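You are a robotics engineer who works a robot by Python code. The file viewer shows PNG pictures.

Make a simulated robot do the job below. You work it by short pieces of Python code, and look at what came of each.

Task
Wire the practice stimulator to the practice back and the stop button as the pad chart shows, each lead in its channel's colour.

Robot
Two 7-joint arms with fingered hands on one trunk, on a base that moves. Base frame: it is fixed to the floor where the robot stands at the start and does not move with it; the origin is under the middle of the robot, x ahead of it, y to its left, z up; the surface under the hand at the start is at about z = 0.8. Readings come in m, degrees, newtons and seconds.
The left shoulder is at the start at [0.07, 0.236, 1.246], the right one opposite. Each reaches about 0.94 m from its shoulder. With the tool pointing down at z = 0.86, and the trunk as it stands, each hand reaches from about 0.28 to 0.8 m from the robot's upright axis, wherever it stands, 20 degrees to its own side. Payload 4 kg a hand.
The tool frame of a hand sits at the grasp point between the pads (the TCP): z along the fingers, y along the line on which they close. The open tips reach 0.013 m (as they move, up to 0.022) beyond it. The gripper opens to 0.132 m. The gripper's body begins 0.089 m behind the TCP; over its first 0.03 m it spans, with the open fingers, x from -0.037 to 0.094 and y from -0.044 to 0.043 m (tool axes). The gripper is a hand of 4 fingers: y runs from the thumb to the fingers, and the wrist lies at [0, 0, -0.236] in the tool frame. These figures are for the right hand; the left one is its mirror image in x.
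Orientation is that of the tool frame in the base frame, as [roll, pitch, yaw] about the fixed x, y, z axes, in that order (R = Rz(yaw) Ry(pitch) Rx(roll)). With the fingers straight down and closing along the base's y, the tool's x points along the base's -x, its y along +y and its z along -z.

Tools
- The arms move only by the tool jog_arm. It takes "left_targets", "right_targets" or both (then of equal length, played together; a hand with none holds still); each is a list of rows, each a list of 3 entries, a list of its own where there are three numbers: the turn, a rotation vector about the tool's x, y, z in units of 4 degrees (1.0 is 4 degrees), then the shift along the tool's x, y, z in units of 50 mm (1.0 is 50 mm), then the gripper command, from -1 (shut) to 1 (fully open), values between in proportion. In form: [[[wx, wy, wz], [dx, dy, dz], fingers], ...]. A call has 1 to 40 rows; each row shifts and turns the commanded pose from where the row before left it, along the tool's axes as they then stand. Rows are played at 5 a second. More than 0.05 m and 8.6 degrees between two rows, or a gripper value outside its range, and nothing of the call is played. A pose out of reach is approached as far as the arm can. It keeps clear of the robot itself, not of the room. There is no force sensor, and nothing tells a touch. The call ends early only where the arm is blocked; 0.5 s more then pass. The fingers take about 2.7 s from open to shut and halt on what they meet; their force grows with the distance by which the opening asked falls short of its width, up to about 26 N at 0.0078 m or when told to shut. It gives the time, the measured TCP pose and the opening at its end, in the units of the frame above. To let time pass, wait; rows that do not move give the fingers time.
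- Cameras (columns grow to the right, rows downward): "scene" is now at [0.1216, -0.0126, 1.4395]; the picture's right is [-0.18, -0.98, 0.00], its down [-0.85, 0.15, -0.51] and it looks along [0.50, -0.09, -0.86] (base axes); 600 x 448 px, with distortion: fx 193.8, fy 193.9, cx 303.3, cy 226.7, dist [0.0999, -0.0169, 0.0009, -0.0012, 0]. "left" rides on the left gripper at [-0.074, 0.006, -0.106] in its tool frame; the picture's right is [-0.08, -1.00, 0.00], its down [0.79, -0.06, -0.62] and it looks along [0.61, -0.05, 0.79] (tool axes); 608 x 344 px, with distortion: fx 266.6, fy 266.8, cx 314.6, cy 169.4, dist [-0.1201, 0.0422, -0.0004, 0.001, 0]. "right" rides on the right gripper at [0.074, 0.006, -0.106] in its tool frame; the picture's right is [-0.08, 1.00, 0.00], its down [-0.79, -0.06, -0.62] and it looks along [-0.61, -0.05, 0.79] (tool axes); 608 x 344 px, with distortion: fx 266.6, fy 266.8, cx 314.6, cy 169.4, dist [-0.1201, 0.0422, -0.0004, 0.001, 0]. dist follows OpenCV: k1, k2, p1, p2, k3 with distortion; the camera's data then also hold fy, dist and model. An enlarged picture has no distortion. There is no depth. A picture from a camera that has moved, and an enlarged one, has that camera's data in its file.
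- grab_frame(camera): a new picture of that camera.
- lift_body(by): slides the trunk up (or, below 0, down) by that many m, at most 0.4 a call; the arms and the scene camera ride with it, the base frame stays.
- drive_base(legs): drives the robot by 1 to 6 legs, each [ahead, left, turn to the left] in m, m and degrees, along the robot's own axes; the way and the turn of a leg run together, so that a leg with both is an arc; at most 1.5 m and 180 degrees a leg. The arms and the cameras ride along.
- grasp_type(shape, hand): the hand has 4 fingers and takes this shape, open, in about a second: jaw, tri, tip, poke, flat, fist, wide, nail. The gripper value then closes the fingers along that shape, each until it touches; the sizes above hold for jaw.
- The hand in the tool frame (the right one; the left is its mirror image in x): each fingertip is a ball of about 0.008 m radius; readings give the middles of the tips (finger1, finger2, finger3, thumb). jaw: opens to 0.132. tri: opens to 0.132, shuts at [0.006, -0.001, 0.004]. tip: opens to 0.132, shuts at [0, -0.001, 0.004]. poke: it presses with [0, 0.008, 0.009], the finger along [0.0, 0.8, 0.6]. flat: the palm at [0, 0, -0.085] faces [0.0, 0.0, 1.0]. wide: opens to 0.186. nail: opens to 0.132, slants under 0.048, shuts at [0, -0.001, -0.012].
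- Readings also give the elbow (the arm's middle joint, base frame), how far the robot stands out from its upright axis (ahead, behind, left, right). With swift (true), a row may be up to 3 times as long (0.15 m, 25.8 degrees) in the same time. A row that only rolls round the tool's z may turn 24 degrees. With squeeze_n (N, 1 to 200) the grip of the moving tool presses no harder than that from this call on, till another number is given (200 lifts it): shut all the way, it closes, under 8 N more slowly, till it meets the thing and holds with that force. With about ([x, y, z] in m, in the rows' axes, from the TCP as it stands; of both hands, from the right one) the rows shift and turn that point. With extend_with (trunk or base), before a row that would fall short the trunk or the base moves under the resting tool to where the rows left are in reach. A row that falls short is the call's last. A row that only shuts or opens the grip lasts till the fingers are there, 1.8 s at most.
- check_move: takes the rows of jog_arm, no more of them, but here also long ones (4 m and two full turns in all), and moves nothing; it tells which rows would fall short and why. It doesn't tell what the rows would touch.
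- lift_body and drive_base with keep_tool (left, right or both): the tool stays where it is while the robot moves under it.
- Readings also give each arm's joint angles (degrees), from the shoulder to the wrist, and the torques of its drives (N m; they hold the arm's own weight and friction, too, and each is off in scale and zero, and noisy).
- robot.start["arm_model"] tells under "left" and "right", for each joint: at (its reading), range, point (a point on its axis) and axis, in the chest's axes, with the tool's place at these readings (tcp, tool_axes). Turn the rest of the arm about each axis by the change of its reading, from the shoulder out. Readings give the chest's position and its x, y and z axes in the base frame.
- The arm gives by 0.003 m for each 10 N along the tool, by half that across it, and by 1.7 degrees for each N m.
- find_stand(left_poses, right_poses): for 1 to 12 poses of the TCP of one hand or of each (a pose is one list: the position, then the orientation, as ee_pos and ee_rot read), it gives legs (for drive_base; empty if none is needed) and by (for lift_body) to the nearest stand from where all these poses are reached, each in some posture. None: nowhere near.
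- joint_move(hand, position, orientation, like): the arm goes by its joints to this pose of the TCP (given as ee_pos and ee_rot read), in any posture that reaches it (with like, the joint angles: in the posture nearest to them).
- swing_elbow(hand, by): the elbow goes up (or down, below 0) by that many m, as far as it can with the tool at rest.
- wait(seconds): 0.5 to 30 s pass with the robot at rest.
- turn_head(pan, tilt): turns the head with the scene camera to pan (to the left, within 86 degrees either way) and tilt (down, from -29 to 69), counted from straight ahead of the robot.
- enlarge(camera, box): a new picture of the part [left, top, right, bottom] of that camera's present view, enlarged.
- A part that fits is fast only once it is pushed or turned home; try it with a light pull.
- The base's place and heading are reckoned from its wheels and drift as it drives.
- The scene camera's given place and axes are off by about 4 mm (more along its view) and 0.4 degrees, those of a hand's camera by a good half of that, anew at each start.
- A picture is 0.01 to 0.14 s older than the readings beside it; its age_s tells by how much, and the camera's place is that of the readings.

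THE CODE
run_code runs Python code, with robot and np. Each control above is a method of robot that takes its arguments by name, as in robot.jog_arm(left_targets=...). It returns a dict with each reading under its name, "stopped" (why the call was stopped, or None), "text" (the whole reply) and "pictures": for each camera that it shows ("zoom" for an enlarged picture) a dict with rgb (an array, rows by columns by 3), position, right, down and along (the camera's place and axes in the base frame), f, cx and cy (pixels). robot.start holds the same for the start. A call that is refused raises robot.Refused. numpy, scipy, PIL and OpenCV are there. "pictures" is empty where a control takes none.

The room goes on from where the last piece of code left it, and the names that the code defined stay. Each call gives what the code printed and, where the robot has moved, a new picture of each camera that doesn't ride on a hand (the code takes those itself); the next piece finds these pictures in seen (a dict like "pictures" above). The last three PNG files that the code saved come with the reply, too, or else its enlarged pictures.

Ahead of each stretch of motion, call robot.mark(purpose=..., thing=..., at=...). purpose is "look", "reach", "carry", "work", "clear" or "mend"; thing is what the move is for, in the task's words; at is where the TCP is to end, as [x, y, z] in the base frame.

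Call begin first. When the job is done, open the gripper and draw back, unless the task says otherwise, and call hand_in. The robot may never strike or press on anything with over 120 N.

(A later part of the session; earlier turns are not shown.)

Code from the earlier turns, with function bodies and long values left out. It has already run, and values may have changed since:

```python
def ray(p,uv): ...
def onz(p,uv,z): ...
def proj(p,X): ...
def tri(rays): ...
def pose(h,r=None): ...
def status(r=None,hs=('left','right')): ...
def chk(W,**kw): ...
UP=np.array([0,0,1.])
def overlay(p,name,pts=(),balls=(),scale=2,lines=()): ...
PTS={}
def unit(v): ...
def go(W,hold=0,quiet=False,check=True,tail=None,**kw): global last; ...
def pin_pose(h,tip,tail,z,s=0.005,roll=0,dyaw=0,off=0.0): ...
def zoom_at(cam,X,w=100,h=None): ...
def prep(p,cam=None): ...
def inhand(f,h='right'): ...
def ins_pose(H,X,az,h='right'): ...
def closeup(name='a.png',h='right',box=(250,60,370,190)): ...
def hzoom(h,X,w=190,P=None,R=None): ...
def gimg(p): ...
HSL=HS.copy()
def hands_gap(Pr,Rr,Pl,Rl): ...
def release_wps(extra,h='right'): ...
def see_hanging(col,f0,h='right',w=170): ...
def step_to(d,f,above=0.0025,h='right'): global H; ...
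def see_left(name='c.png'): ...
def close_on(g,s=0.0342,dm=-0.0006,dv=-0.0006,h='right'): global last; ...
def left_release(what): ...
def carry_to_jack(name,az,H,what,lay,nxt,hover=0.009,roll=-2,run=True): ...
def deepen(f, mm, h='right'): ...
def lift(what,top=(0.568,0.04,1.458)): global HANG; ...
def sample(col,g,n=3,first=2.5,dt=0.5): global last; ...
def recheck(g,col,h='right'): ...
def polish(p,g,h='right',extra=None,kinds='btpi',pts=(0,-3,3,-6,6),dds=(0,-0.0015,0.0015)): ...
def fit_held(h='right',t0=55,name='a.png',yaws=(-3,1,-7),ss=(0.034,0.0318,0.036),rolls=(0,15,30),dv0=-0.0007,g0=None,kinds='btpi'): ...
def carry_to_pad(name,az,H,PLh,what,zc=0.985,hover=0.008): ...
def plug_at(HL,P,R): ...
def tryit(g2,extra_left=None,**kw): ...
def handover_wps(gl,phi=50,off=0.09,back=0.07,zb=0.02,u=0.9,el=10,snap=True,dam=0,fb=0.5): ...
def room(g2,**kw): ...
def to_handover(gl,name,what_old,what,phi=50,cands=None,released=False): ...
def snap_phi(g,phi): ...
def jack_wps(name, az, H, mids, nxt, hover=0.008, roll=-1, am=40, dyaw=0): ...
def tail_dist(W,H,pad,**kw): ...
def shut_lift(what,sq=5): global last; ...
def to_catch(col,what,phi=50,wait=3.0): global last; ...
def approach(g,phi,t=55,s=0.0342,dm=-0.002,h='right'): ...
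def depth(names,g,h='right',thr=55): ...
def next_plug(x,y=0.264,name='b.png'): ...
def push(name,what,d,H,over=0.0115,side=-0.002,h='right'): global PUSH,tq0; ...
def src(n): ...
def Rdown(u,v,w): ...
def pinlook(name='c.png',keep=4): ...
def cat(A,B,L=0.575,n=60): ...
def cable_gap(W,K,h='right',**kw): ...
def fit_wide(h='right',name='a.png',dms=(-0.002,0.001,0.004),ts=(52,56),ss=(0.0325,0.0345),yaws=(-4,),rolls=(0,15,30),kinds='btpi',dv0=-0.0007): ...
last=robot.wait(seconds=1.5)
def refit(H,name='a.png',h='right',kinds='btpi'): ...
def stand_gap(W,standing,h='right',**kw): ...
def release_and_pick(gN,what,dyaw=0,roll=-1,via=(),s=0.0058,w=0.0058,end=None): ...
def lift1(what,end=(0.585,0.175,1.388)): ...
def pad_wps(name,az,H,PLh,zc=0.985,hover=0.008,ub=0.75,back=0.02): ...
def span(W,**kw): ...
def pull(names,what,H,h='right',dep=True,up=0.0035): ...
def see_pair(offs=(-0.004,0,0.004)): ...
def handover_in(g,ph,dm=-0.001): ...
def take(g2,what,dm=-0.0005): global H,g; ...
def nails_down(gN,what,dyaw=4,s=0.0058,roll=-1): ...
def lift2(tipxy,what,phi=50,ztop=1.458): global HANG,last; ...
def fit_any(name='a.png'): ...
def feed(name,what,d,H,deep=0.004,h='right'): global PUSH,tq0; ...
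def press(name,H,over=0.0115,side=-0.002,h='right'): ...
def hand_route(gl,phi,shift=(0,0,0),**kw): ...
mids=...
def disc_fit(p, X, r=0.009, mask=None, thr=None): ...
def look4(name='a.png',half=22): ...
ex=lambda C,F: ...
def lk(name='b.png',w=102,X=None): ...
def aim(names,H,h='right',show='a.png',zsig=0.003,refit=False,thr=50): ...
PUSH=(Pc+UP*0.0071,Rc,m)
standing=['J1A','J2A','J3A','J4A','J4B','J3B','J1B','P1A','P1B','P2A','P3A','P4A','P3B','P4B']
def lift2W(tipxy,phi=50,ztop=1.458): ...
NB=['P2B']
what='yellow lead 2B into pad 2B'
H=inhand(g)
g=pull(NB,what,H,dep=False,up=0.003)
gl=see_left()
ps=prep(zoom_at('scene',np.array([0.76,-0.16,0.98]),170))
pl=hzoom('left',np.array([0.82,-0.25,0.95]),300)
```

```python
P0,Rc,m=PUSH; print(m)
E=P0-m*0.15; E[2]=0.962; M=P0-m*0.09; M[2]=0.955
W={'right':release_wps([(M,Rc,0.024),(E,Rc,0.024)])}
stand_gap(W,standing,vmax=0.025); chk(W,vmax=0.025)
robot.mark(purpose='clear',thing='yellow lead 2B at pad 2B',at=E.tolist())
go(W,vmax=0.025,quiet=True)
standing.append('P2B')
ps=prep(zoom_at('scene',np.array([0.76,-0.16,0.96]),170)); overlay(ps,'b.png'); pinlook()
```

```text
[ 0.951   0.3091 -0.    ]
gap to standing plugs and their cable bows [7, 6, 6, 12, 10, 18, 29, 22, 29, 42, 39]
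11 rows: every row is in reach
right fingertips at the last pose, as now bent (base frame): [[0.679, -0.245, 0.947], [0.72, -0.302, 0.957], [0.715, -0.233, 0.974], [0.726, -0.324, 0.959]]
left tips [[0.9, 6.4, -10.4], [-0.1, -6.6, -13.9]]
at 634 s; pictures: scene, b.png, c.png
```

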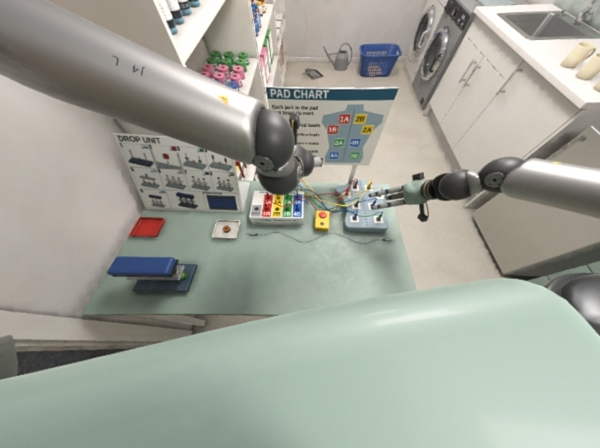

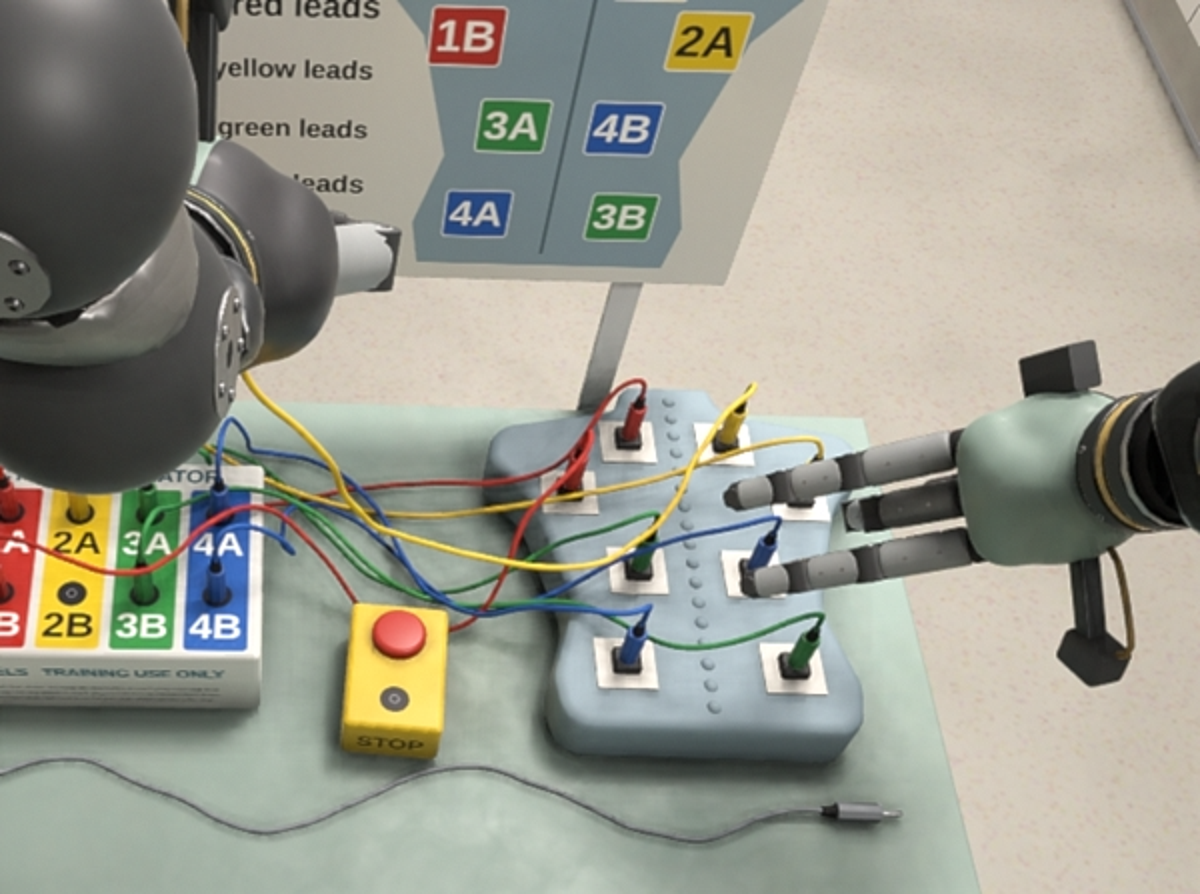

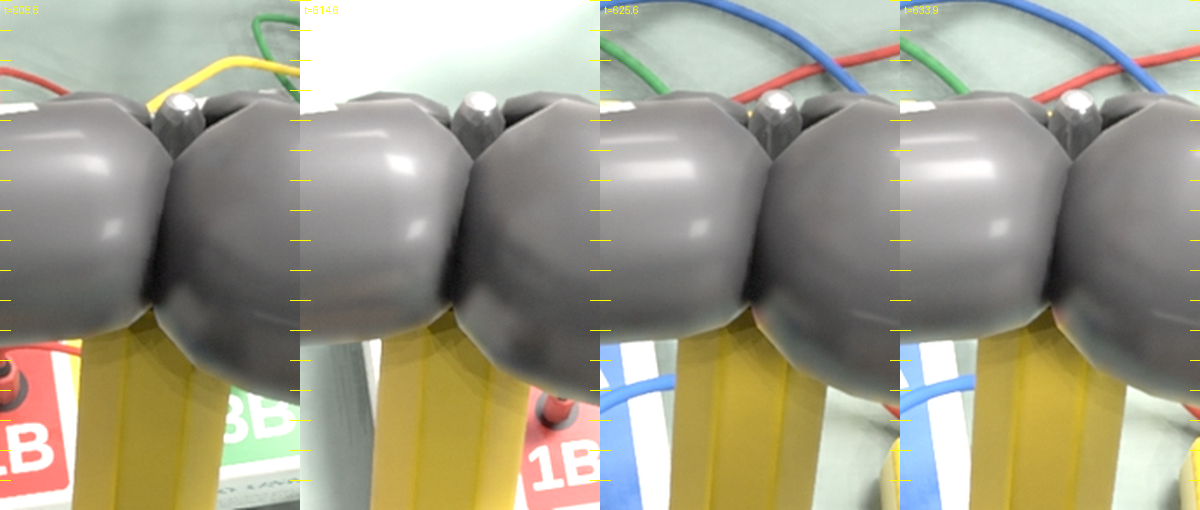

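```python
gl=see_left(); HLk=inhand(gl,'left'); print(gl['tip'],gl['tail'],gl['a'])
# rough line of the hanging cable: rays from the scene picture met with the vertical plane through both ends
A=gl['tail']; B=np.array([0.80,-0.20,0.87]); nrm=unit(np.cross(B-A,UP))
K=[A]
for uv in [(245,375),(310,440),(350,505),(450,555),(560,567),(630,545)]:
    o,dd=ray(ps,np.array(uv)/2); X=o+dd*((A-o)@nrm)/(dd@nrm); print(uv,X.round(3)); K.append(X)
K.append(PTS['P2B']+UP*0.05); K=np.array(K); K=np.vstack([np.linspace(K[i],K[i+1],10) for i in range(len(K)-1)])
for shift in [(0,0,0),(-0.02,-0.02,0),(-0.04,-0.02,0)]:
    rest,ph,Pr=hand_route(gl,40,shift,zb=0.0,dam=-25); print(ph,[w[0].round(3).tolist() for w in rest]); print(cable_gap({'right':rest},K))
chk({'right':rest});
```

```text
left plug 61 b56/56 t15/15 p0/0 i26/29  tip (tool) [-5.1 -0.7 -3.1] a (tool) [-1.     0.004 -0.01 ]
[0.6788 0.0327 1.1758] [0.6543 0.0371 1.1349] [ 0.5118 -0.0918  0.8542]
(245, 375) [0.653 0.039 1.11 ]
(310, 440) [0.671 0.01  1.051]
(350, 505) [ 0.685 -0.012  0.988]
(450, 555) [ 0.723 -0.075  0.9  ]
(560, 567) [ 0.772 -0.155  0.828]
(630, 545) [ 0.804 -0.206  0.814]
32.550016228464074 [[0.683, -0.16, 1.018], [0.598, -0.008, 1.152], [0.637, 0.017, 1.152]]
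[151, 148, 147, 146, 147, 149, 151, 155, 155, 150, 145, 140, 135, 128, 122, 116, 111, 107, 105, 102, 98, 94, 91, 90, 88, 85, 78, 73, 69, 65, 57, 35, 25]
32.550016228464074 [[0.663, -0.18, 1.018], [0.598, -0.008, 1.152], [0.637, 0.017, 1.152]]
[152, 153, 154, 155, 157, 160, 163, 167, 170, 166, 162, 158, 154, 149, 143, 138, 133, 129, 126, 122, 117, 111, 106, 103, 98, 93, 84, 77, 71, 66, 57, 35, 25]
32.550016228464074 [[0.643, -0.18, 1.018], [0.598, -0.008, 1.152], [0.637, 0.017, 1.152]]
[153, 156, 159, 162, 166, 170, 174, 179, 176, 172, 169, 165, 161, 156, 150, 145, 140, 136, 133, 128, 122, 116, 111, 106, 101, 95, 86, 78, 71, 66, 57, 35, 25]
33 rows: every row is in reach
right fingertips at the last pose, as now bent (base frame): [[0.675, -0.079, 1.121], [0.655, 0.003, 1.142], [0.688, -0.053, 1.085], [0.634, 0.036, 1.157]]
at 634 s; pictures: scene, c.png
```

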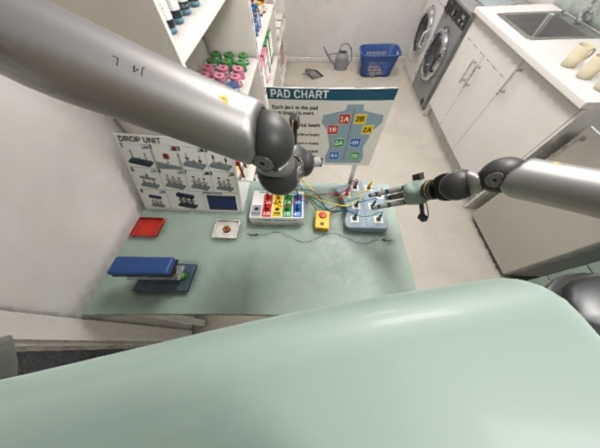

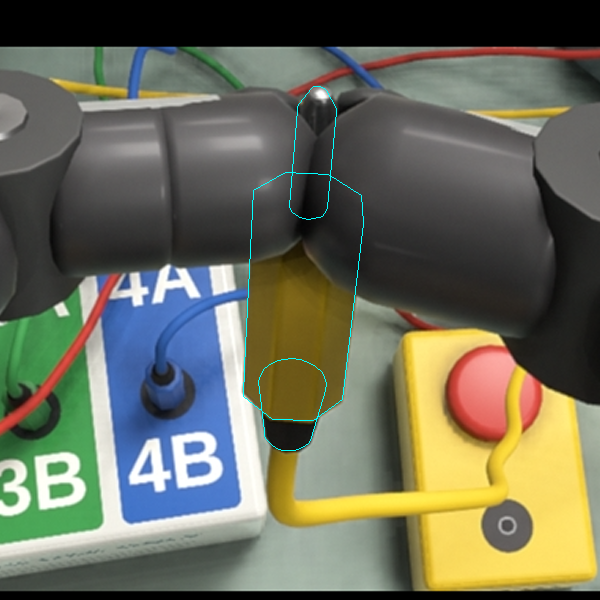

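```python
what='yellow lead 2B'
rest,ph,Pr=hand_route(gl,40,(-0.02,-0.02,0),zb=0.0,dam=-25)
robot.mark(purpose='reach',thing=what,at=Pr.tolist())
go({'right':rest},quiet=True); g=see_pair()
```

```text
one cam 108 {'s': 37.7, 'dm': -23.1, 'dv': 3.9, 't': 54.1, 'yaw': 0.0}
161 ['155/175', '72/89'] [[-0.0, -0.0], [1.6, -0.7]] vs left cam [-0.7  1.6  1.5] [ 0.506 -0.102  0.856] {'s': 37.8, 'dm': -23.0, 'dv': 3.9, 't': 54.4, 'yaw': 0.0}
at 641 s; pictures: scene, a.png
```

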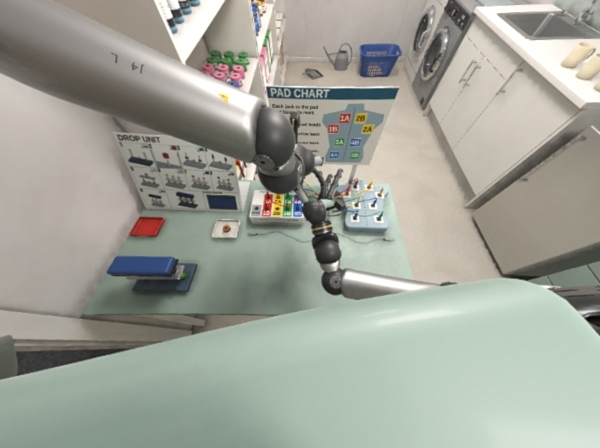

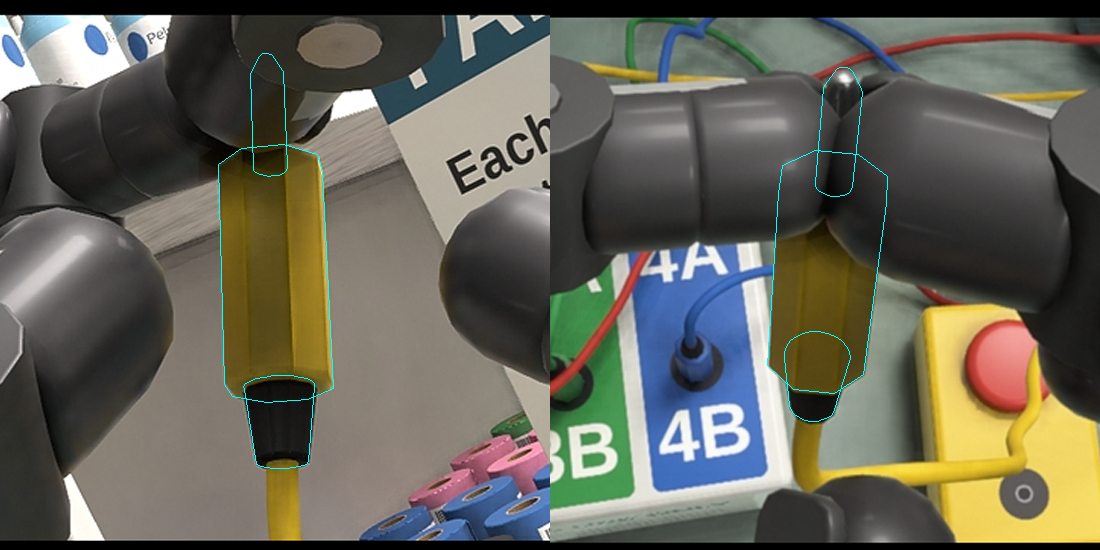

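```python
g2=handover_in(g,ph)
```

```text
one cam 103 {'s': 36.5, 'dm': -1.0, 'dv': 1.2, 't': 55.7, 'yaw': 0.2}
151 ['151/176', '78/94'] [[-0.0, -0.0], [1.5, -0.2]] vs left cam [-0.3  1.4  1.6] [ 0.503 -0.104  0.858] {'s': 36.7, 'dm': -1.7, 'dv': 1.3, 't': 55.3, 'yaw': 0.2}
at 643 s; pictures: scene, a.png
```

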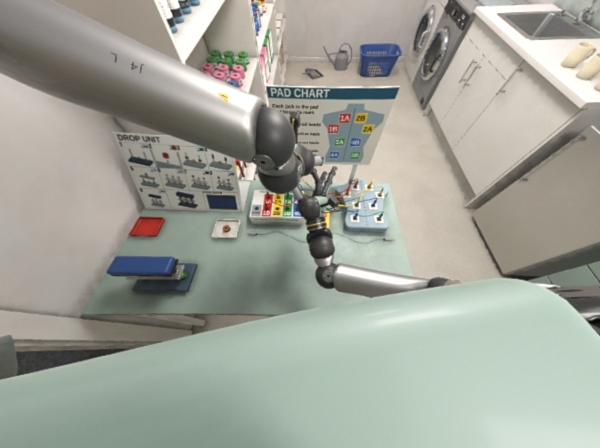

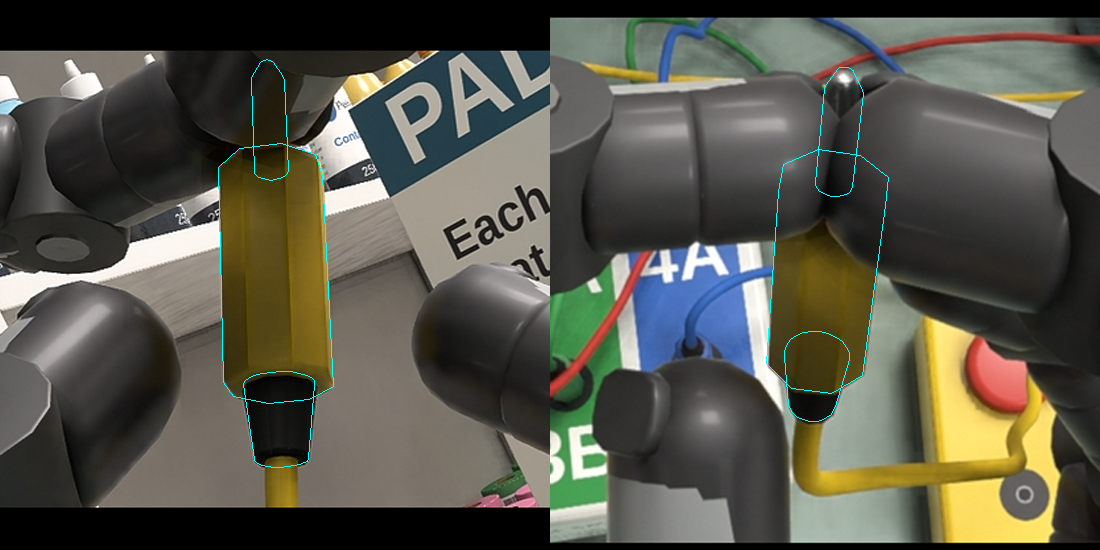

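```python
close_on(g2,s=0.034,dm=0.0001); g=fit_any(); status(hs=['right'])
```

```text
shift [1.7 2.3 2.4]
t 644.5 w 0.0074
[(83, 55.6), (82, 55.6), (82, 55.7), (81, 56.5)] b76/89 t31/37 p10/17 i36/39  {'s': 33.2, 'dm': 0.8, 'dv': -0.6, 't': 55.6, 'yaw': -1.0}
[(80, 55.2), (80, 58.0), (80, 57.9), (80, 58.1)] b64/93 t28/35 p10/18 i36/37  {'s': 33.2, 'dm': 0.8, 'dv': -0.7, 't': 55.2, 'yaw': -0.5}
t 644.5 stopped None chest [0.1052, -0.0001, 1.3516]
right [0.6576 0.0371 1.1453] err mm [ 4.   1.5 -5.8] deg [-0.9  0.5 -1. ] w 0.0074 q [14.2, 26.6, -69.1, 107.5, 68.1, 11.3, 128.6]
    tips [[23.3, 91.6, -3.8], [0.4, 11.4, 5.2], [-23.0, 92.8, -3.8], [0.0, -12.3, 2.8]] tq [9.92, -0.72, 2.51, 4.9, 0.76, 0.99, 0.06]
at 645 s; pictures: scene, a.png
```

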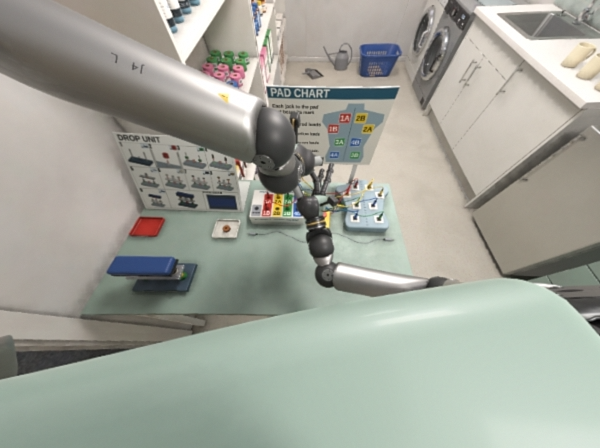

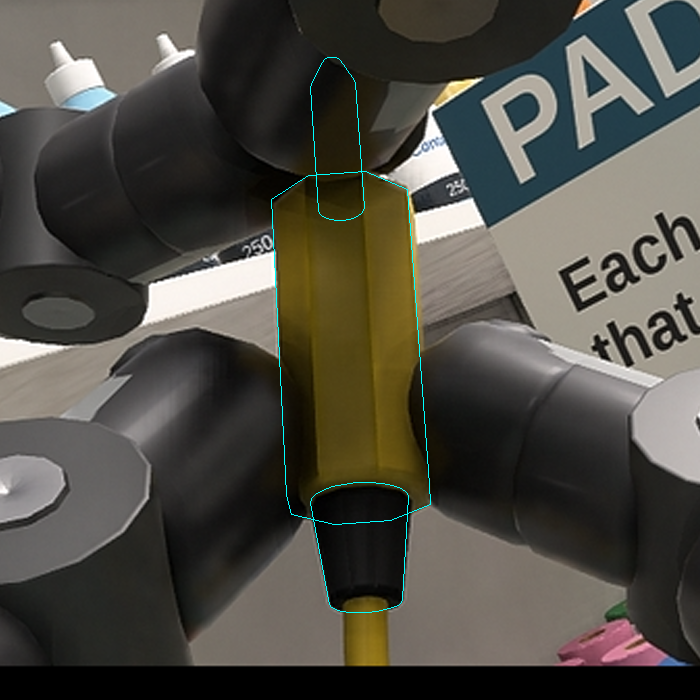

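```python
H=inhand(g); left_release(what); g=fit_any(); H=inhand(g); print(last['right_grip_width'])
tipN,tailN=next_plug(0.616,0.271)
ps=prep(zoom_at('scene',np.array([0.72,0.05,0.87]),170)); overlay(ps,'c.png')
```

```text
[(63, 58.0), (62, 59.3), (60, 61.6), (59, 59.3)] b36/52 t29/34 p25/34 i30/37  {'s': 32.2, 'dm': 3.4, 'dv': -0.7, 't': 58.0, 'yaw': -3.1}
[(90, 56.7), (89, 56.8), (89, 56.8), (89, 56.8)] b60/83 t29/35 p27/44 i33/37  {'s': 32.9, 'dm': 1.6, 'dv': -0.9, 't': 56.7, 'yaw': -1.6}
0.0074
next 34 b52/53 t6/13 p0/0 i0/0  [0.6105 0.2755 0.8052] [-0.009  1.    -0.   ]
at 647 s; pictures: scene, a.png, b.png, c.png
```

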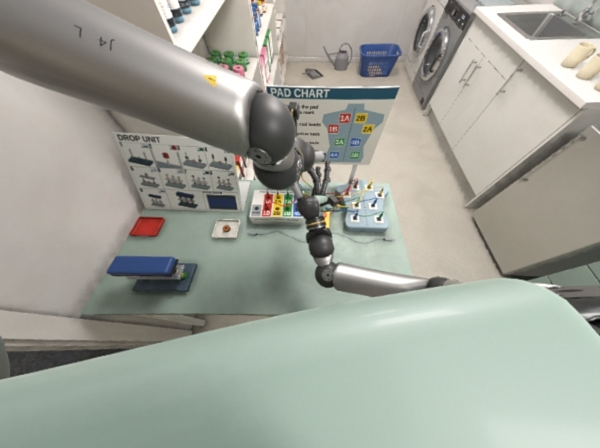

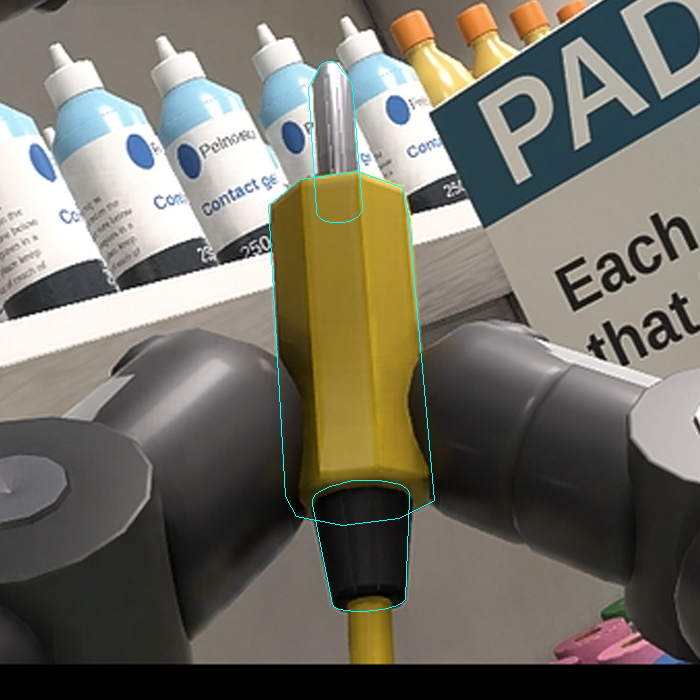

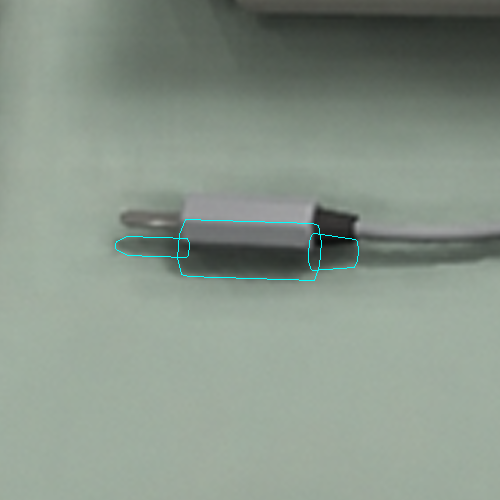

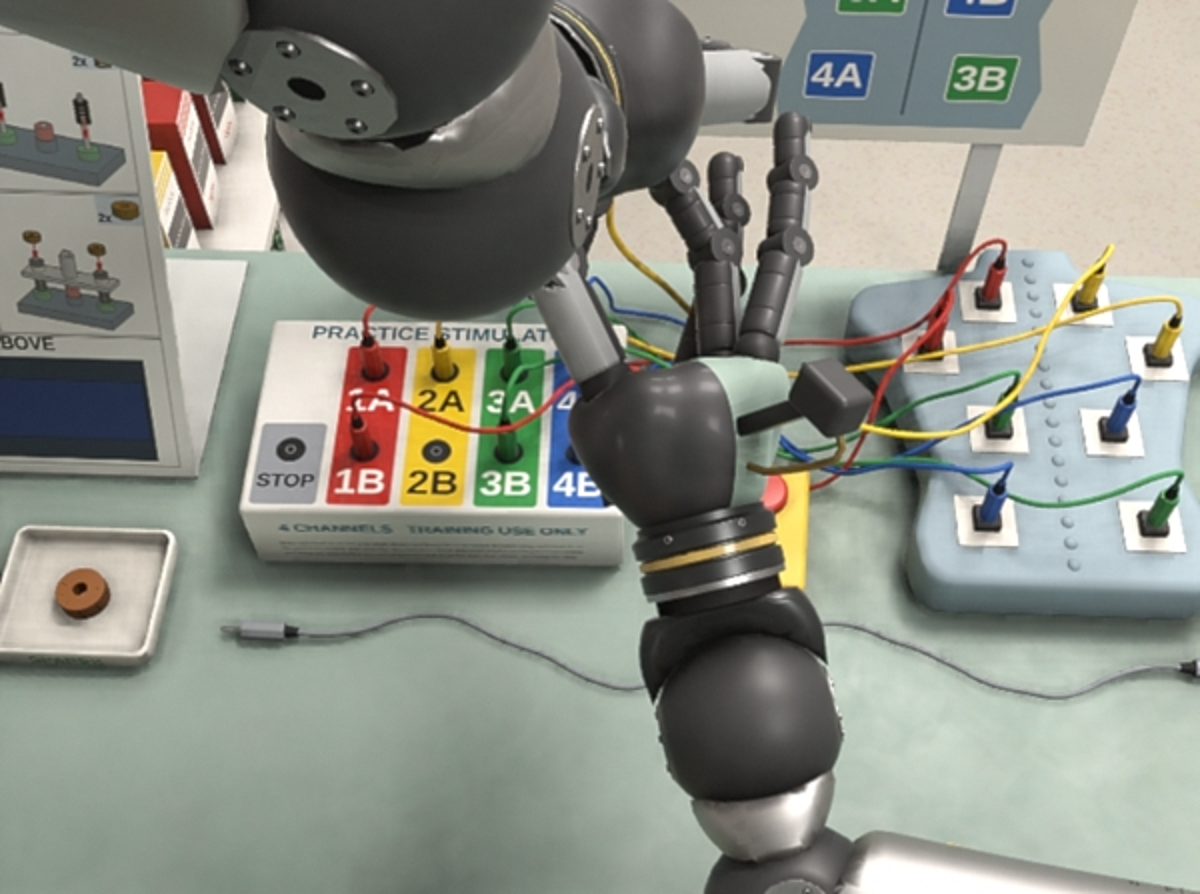

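```python
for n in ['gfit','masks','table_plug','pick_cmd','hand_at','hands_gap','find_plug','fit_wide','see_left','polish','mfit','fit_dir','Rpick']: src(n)
for uv,z in [((243,510),0.861),((255,562),0.80),((275,323),0.861),((622,512),0.861),((150,657),0.815),((175,532),0.815)]:
    print(uv,onz(ps,np.array(uv)/2,z).round(3))
```

```text
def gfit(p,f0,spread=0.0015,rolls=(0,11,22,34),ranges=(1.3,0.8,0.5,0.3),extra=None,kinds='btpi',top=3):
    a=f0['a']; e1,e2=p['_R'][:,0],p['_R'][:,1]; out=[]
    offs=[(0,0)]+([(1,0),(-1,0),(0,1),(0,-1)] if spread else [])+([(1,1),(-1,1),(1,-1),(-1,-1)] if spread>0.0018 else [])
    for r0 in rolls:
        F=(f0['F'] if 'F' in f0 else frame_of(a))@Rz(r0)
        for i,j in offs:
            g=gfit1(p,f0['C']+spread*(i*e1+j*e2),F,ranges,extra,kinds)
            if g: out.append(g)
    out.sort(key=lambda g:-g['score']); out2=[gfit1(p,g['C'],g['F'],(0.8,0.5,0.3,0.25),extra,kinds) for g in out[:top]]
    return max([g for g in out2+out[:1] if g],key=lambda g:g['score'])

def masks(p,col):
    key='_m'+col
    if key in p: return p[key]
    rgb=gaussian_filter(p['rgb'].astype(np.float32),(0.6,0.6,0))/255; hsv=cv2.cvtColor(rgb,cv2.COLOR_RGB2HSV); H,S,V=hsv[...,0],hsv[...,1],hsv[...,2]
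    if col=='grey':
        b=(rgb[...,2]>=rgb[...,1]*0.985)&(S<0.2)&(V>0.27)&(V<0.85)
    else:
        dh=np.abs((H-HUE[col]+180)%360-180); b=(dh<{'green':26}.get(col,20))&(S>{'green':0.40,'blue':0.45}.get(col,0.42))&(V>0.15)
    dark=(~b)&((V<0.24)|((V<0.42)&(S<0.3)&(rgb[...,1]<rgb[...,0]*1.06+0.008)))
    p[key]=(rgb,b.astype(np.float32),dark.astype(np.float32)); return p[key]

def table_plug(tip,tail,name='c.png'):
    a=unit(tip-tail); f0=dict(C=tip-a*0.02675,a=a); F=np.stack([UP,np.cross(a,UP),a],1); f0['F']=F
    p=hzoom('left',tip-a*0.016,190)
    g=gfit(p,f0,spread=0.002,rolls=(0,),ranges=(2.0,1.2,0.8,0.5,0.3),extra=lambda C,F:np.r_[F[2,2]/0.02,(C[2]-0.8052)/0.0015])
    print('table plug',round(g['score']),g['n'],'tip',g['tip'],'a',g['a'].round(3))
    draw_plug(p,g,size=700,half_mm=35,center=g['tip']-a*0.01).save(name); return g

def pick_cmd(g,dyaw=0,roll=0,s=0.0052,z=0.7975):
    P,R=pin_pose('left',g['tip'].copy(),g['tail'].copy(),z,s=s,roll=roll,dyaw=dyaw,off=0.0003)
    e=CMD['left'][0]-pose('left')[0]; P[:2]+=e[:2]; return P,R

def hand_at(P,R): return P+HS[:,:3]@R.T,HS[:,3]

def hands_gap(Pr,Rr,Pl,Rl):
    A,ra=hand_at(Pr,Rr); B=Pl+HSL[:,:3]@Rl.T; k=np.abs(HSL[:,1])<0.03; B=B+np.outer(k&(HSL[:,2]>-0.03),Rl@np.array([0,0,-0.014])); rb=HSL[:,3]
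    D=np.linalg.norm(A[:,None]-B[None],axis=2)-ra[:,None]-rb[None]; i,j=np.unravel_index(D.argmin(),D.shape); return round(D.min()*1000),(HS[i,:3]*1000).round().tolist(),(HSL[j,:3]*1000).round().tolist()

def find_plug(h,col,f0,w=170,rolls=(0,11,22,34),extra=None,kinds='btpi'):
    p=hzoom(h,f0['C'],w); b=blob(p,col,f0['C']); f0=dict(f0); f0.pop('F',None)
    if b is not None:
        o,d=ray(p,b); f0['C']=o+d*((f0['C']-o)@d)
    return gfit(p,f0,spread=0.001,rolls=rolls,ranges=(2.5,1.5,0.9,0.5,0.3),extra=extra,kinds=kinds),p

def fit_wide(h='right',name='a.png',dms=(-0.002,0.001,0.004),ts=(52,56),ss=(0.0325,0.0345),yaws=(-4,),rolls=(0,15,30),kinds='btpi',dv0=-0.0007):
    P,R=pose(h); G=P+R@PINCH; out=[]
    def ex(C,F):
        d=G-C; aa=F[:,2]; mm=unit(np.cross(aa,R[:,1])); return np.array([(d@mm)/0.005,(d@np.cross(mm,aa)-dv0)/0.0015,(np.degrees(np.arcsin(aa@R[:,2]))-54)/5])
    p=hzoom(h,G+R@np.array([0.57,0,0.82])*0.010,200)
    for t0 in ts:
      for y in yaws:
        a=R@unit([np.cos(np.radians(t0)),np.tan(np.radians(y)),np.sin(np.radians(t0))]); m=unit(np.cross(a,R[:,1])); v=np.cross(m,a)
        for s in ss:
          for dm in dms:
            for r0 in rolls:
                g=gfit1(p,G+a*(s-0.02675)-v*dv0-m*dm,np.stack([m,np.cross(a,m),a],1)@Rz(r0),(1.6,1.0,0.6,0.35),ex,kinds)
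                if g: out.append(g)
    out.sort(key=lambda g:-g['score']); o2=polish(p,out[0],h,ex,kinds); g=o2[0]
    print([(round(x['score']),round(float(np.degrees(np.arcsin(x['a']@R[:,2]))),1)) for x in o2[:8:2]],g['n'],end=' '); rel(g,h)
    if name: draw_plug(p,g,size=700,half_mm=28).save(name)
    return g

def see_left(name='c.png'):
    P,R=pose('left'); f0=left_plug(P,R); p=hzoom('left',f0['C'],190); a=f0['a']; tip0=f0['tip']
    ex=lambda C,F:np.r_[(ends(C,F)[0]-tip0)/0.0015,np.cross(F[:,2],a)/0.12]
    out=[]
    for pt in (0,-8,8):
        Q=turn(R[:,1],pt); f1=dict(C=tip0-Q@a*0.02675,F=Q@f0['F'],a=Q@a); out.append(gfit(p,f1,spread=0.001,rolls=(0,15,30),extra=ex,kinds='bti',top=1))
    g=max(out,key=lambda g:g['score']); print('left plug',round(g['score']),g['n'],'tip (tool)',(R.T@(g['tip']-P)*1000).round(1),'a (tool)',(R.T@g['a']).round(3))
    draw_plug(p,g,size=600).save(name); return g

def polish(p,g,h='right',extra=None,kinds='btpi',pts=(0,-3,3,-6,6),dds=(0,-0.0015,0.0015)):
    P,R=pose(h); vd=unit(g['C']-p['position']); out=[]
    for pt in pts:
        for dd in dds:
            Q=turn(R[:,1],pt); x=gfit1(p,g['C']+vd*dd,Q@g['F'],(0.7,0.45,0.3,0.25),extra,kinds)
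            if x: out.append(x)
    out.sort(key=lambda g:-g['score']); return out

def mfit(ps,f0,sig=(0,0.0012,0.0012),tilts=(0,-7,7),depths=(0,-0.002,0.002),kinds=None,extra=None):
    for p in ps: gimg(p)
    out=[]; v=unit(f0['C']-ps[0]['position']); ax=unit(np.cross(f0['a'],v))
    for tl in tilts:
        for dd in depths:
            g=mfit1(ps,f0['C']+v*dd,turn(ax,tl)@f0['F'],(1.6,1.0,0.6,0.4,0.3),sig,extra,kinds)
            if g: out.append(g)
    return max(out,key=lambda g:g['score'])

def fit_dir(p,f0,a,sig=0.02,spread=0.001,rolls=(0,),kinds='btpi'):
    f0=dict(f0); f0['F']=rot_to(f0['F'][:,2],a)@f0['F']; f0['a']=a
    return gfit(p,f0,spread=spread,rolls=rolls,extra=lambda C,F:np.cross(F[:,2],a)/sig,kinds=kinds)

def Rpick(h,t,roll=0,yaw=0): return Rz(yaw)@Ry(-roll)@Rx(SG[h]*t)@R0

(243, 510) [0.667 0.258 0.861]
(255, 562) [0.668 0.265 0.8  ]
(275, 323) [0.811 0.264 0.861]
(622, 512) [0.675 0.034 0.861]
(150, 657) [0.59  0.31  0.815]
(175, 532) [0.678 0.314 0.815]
at 647 s; pictures: none, as the robot has not moved
```

```python
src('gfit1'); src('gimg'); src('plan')
tipN=np.array([0.6175,0.2745,0.8052]); tailN=tipN-np.array([-0.009,1,0])*0.048
def box_gap(X,r,lo,hi):
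    d=np.linalg.norm(np.maximum(0,np.maximum(np.array(lo)-X,X-np.array(hi))),axis=1)-r; i=d.argmin(); return round(d[i]*1000,1),X[i].round(3)
def left_pts(P,R):
    B=P+HSL[:,:3]@R.T; k=np.abs(HSL[:,1])<0.03; B=B+np.outer(k&(HSL[:,2]>-0.03),R@np.array([0,0,-0.014])); return B,HSL[:,3]
for z in (0.835,0.803):
    Ph,Rh=pin_pose('left',tipN.copy(),tailN.copy(),z,roll=-1,dyaw=4); B,rb=left_pts(Ph,Rh)
    print(z,'stim',box_gap(B,rb,(0.667,0.03,0.8),(0.812,0.265,0.861)),'tray',box_gap(B,rb,(0.585,0.306,0.8),(0.68,0.42,0.815)),'sign',box_gap(B,rb,(0.72,0.315,0.8),(0.85,0.7,1.15)),B.min(0).round(3),B.max(0).round(3))
Ph,Rh=pin_pose('left',tipN.copy(),tailN.copy(),0.835,roll=-1,dyaw=4)
for az in (10,15,20,25):
    for hv in (0.03,-0.014):
        PJ,RJ=ins_pose(H,PTS['J2B']+UP*hv,az); print(az,hv,hands_gap(PJ,RJ,Ph,Rh))
print((HSL*1000).round().astype(int).tolist())
```

```text
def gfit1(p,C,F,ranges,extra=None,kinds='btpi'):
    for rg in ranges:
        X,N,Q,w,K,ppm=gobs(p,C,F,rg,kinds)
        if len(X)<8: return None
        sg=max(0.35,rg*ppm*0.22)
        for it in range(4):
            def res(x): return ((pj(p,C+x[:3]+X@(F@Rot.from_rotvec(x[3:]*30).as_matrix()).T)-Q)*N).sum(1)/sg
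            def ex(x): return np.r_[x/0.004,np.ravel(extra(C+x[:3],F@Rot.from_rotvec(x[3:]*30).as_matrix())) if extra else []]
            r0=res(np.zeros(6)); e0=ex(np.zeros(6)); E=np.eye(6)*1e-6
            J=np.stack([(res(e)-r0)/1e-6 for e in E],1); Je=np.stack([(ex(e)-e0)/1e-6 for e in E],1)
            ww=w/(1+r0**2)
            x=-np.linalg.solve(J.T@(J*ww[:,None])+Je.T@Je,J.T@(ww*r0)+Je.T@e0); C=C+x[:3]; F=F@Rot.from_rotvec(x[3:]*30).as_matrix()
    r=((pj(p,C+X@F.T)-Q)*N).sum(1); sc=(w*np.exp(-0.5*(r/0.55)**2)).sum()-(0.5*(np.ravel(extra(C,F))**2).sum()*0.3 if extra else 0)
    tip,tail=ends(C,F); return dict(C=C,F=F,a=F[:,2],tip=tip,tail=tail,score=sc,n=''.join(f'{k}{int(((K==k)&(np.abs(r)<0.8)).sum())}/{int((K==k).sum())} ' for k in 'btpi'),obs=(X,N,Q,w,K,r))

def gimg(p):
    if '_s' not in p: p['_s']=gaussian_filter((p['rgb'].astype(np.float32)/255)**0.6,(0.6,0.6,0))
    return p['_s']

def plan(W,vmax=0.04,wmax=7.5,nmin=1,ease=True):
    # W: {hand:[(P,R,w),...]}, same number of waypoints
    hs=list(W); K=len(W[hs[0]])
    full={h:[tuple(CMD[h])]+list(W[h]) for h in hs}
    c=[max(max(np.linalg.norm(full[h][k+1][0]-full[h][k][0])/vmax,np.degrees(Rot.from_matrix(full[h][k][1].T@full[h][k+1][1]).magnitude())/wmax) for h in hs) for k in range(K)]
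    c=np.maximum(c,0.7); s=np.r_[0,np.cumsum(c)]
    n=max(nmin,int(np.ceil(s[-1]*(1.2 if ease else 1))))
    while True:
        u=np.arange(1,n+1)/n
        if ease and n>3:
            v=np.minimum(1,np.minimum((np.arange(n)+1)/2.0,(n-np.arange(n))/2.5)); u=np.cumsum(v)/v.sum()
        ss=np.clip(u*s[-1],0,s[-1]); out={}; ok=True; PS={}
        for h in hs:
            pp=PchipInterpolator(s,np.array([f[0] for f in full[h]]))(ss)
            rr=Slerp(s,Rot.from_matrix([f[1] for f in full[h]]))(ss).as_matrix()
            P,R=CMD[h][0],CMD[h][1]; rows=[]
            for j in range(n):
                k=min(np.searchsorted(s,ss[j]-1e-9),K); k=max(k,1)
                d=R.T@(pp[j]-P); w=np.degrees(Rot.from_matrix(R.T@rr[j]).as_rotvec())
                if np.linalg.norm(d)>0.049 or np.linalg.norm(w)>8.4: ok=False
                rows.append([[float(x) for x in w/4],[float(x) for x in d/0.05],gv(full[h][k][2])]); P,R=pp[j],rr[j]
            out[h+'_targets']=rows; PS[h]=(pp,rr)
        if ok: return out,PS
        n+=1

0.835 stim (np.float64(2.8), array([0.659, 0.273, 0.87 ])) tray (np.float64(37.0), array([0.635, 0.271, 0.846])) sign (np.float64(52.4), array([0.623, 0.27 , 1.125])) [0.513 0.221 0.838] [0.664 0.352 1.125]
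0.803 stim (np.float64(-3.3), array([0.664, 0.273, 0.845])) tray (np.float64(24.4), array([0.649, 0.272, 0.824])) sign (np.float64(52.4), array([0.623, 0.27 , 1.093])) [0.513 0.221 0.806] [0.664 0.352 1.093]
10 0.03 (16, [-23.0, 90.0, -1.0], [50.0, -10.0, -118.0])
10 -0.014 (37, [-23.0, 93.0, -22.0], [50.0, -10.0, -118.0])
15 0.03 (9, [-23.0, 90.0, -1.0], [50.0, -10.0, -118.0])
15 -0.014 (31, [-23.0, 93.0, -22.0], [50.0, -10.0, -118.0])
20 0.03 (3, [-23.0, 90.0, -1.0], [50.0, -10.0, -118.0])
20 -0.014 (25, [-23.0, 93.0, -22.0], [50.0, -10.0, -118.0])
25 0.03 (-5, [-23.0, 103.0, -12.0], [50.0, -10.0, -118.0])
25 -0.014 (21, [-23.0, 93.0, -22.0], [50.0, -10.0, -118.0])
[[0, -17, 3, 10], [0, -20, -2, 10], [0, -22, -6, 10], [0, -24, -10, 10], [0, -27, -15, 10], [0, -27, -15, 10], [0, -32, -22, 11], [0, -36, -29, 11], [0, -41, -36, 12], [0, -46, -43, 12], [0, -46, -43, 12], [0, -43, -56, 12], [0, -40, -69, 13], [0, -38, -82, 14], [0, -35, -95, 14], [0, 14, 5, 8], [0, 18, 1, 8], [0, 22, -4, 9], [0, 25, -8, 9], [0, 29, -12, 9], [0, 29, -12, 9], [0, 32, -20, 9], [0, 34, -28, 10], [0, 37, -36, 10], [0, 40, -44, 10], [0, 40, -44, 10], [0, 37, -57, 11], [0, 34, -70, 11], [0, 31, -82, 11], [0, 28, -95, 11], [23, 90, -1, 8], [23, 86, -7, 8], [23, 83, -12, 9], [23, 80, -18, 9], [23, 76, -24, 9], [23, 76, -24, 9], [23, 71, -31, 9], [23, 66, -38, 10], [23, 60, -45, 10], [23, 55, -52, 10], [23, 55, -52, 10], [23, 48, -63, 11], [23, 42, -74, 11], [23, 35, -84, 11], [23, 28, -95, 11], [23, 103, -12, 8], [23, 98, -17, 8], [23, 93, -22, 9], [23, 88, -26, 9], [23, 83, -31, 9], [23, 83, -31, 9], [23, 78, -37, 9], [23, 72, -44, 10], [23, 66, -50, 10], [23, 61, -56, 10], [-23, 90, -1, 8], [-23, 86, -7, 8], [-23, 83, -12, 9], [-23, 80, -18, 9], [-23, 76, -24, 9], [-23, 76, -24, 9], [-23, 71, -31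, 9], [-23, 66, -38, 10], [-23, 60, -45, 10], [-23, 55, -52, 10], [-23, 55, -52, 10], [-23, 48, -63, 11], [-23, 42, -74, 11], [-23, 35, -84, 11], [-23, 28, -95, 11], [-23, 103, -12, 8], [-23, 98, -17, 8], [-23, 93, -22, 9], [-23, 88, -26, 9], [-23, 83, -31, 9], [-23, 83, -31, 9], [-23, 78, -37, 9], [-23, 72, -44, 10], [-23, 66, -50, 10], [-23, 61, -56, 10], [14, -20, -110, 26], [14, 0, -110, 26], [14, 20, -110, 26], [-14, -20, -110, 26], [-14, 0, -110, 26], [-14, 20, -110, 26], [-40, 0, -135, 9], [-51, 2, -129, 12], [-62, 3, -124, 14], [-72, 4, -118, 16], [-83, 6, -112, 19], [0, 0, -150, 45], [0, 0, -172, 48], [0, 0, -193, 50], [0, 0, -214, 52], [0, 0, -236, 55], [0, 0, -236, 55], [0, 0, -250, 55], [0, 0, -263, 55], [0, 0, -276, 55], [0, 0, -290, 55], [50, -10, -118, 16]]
at 647 s; pictures: none, as the robot has not moved
```

```python
try: print(mids)
except Exception as e: print(e)
pl=hzoom('left',PTS['J2B']+np.array([0.02,0,0.01]),200); overlay(pl,'a.png',pts=[PTS['J2B']]); print(pl['position'])
ps2=prep(zoom_at('scene',PTS['J2B']+np.array([0.02,0,0.01]),50)); overlay(ps2,'b.png',pts=[PTS['J2B']]); print(ps2['position'])
pf=hzoom('left',pose('left')[0],500); overlay(pf,'c.png')
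```

```text
[(array([0.6499, 0.0205, 1.1964]), 0.25), ((0.735, -0.03, 1.235), 1.0), ((0.8, -0.04, 1.22), 1.5), ((0.82, -0.04, 1.09), 1.7), ((0.81, 0.0, 0.995), 1.95)]
[0.6165 0.0464 1.3112]
[0.2227 0.017  1.5429]
at 647 s; pictures: a.png, b.png, c.png
```

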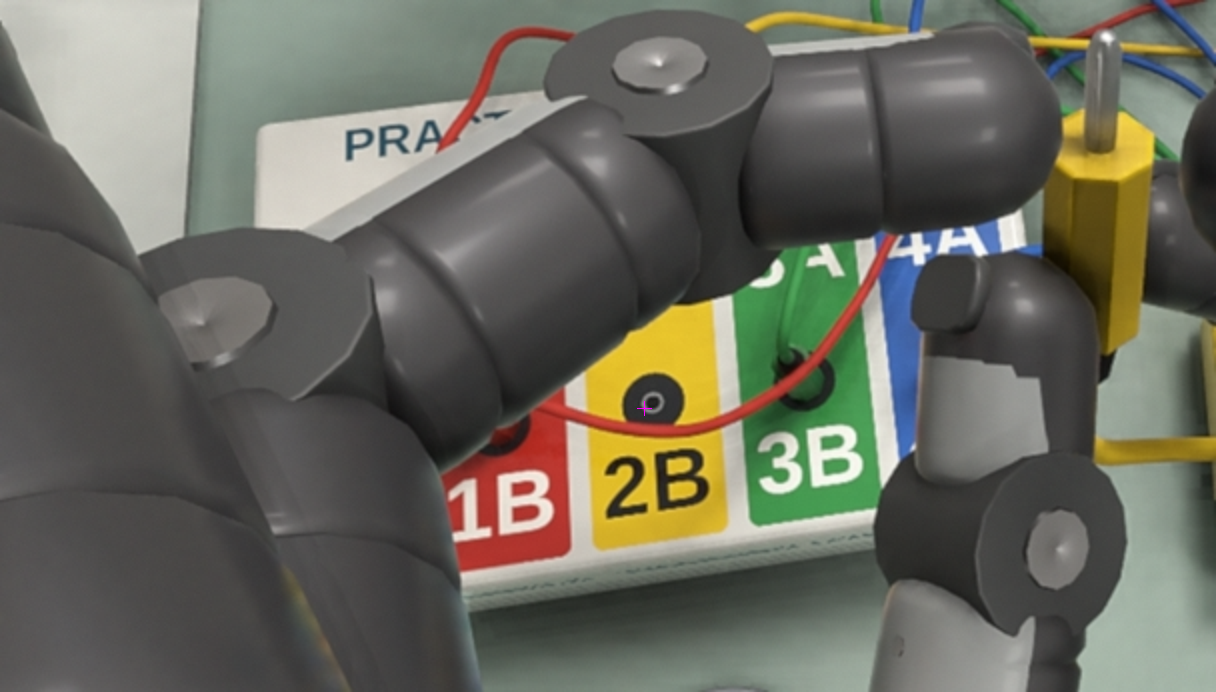

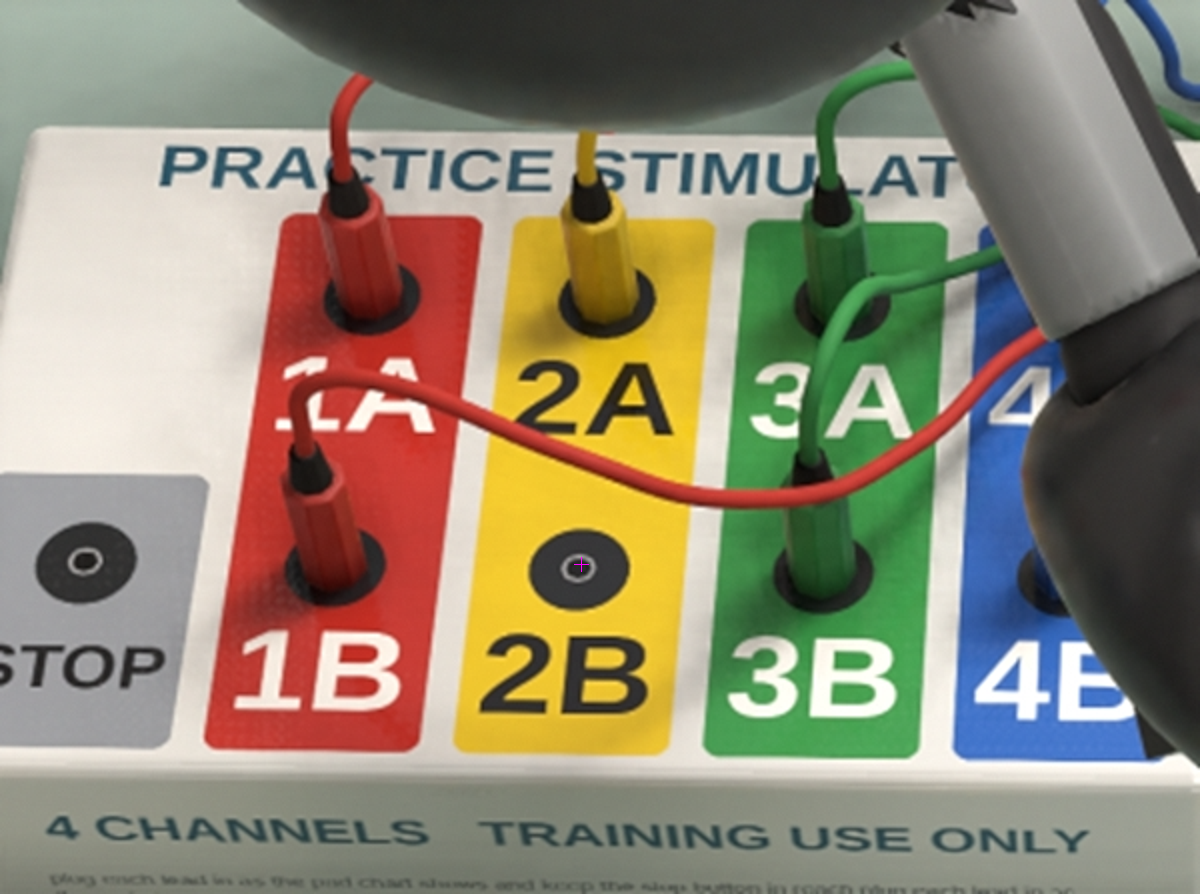

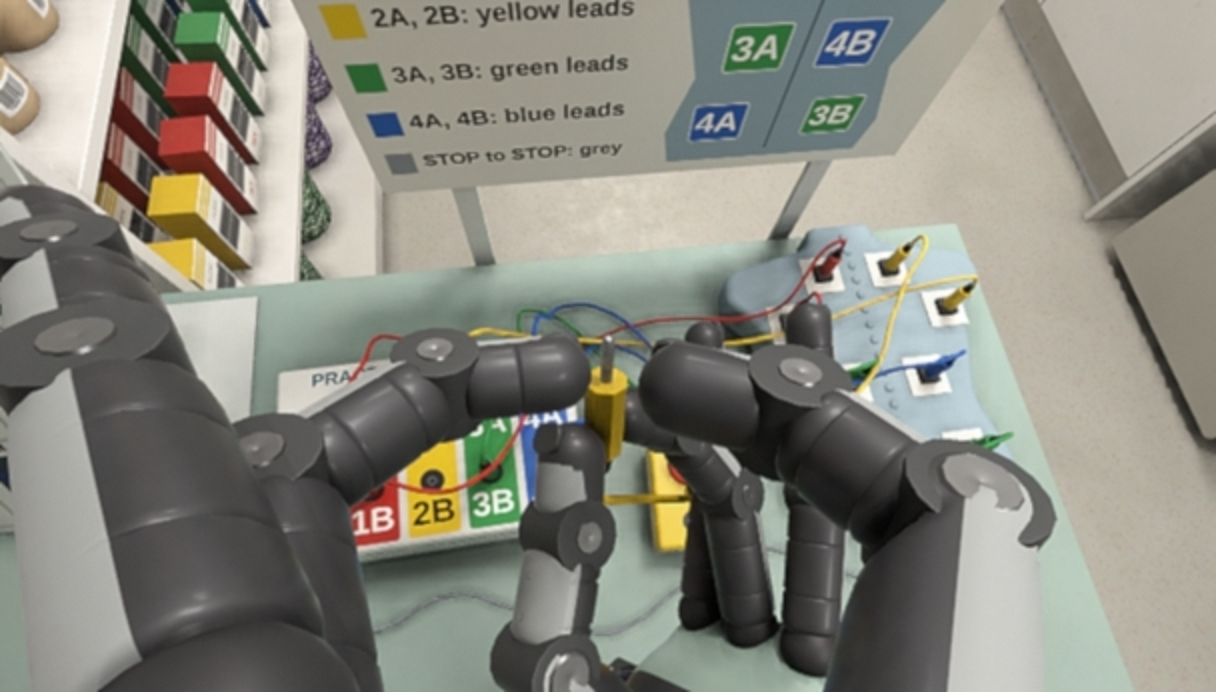

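```python
J=PTS['J2B']
oL=np.array([653,402])/2-proj(pl,J); oS=np.array([579,568])/2-proj(ps2,J)
from scipy.interpolate import splprep,splev
def poly(pts,n=200):
    t,u=splprep(np.array(pts,float).T,s=0,k=3); return np.array(splev(np.linspace(0,1,n),t)).T
Lp=poly([(545,405),(600,422),(670,431),(740,413),(790,381),(850,312),(890,240)])/2-oL
Sp=poly([(300,420),(340,377),(400,387),(450,405),(520,437),(600,468),(700,497),(800,495),(900,452),(970,395),(1040,337)])/2-oS
RED=[]
for uv in Lp[::14]:
    r1=ray(pl,uv); best=min(((tri([r1,ray(ps2,s)])) for s in Sp),key=lambda x:np.sum(x[1])); RED.append(best[0]); print(((best[0]-J)*1000).round(1),round(np.sum(best[1])*1000,2))
RED=np.array(RED)
```

```text
[-10.7  13.3  59.5] 0.32
[-13.8   6.2  58.9] 0.1
[-16.7  -0.7  58.2] 0.33
[-18.9  -7.9  57. ] 0.18
[-19.9 -14.9  54.4] 0.05
[-19.1 -21.6  50. ] 0.08
[-16.7 -28.4  44.6] 0.33
[-13.1 -34.8  39.5] 0.17
[ -8.5 -41.1  34.8] 0.26
[ -2.8 -46.9  30.1] 0.16
[  3.6 -52.7  26.6] 0.19
[ 10.9 -57.8  22.7] 0.11
[ 18.5 -63.   20.4] 0.09
[ 27.  -67.4  16.9] 0.21
[ 35.9 -71.7  13. ] 0.26
at 647 s; pictures: none, as the robot has not moved
```

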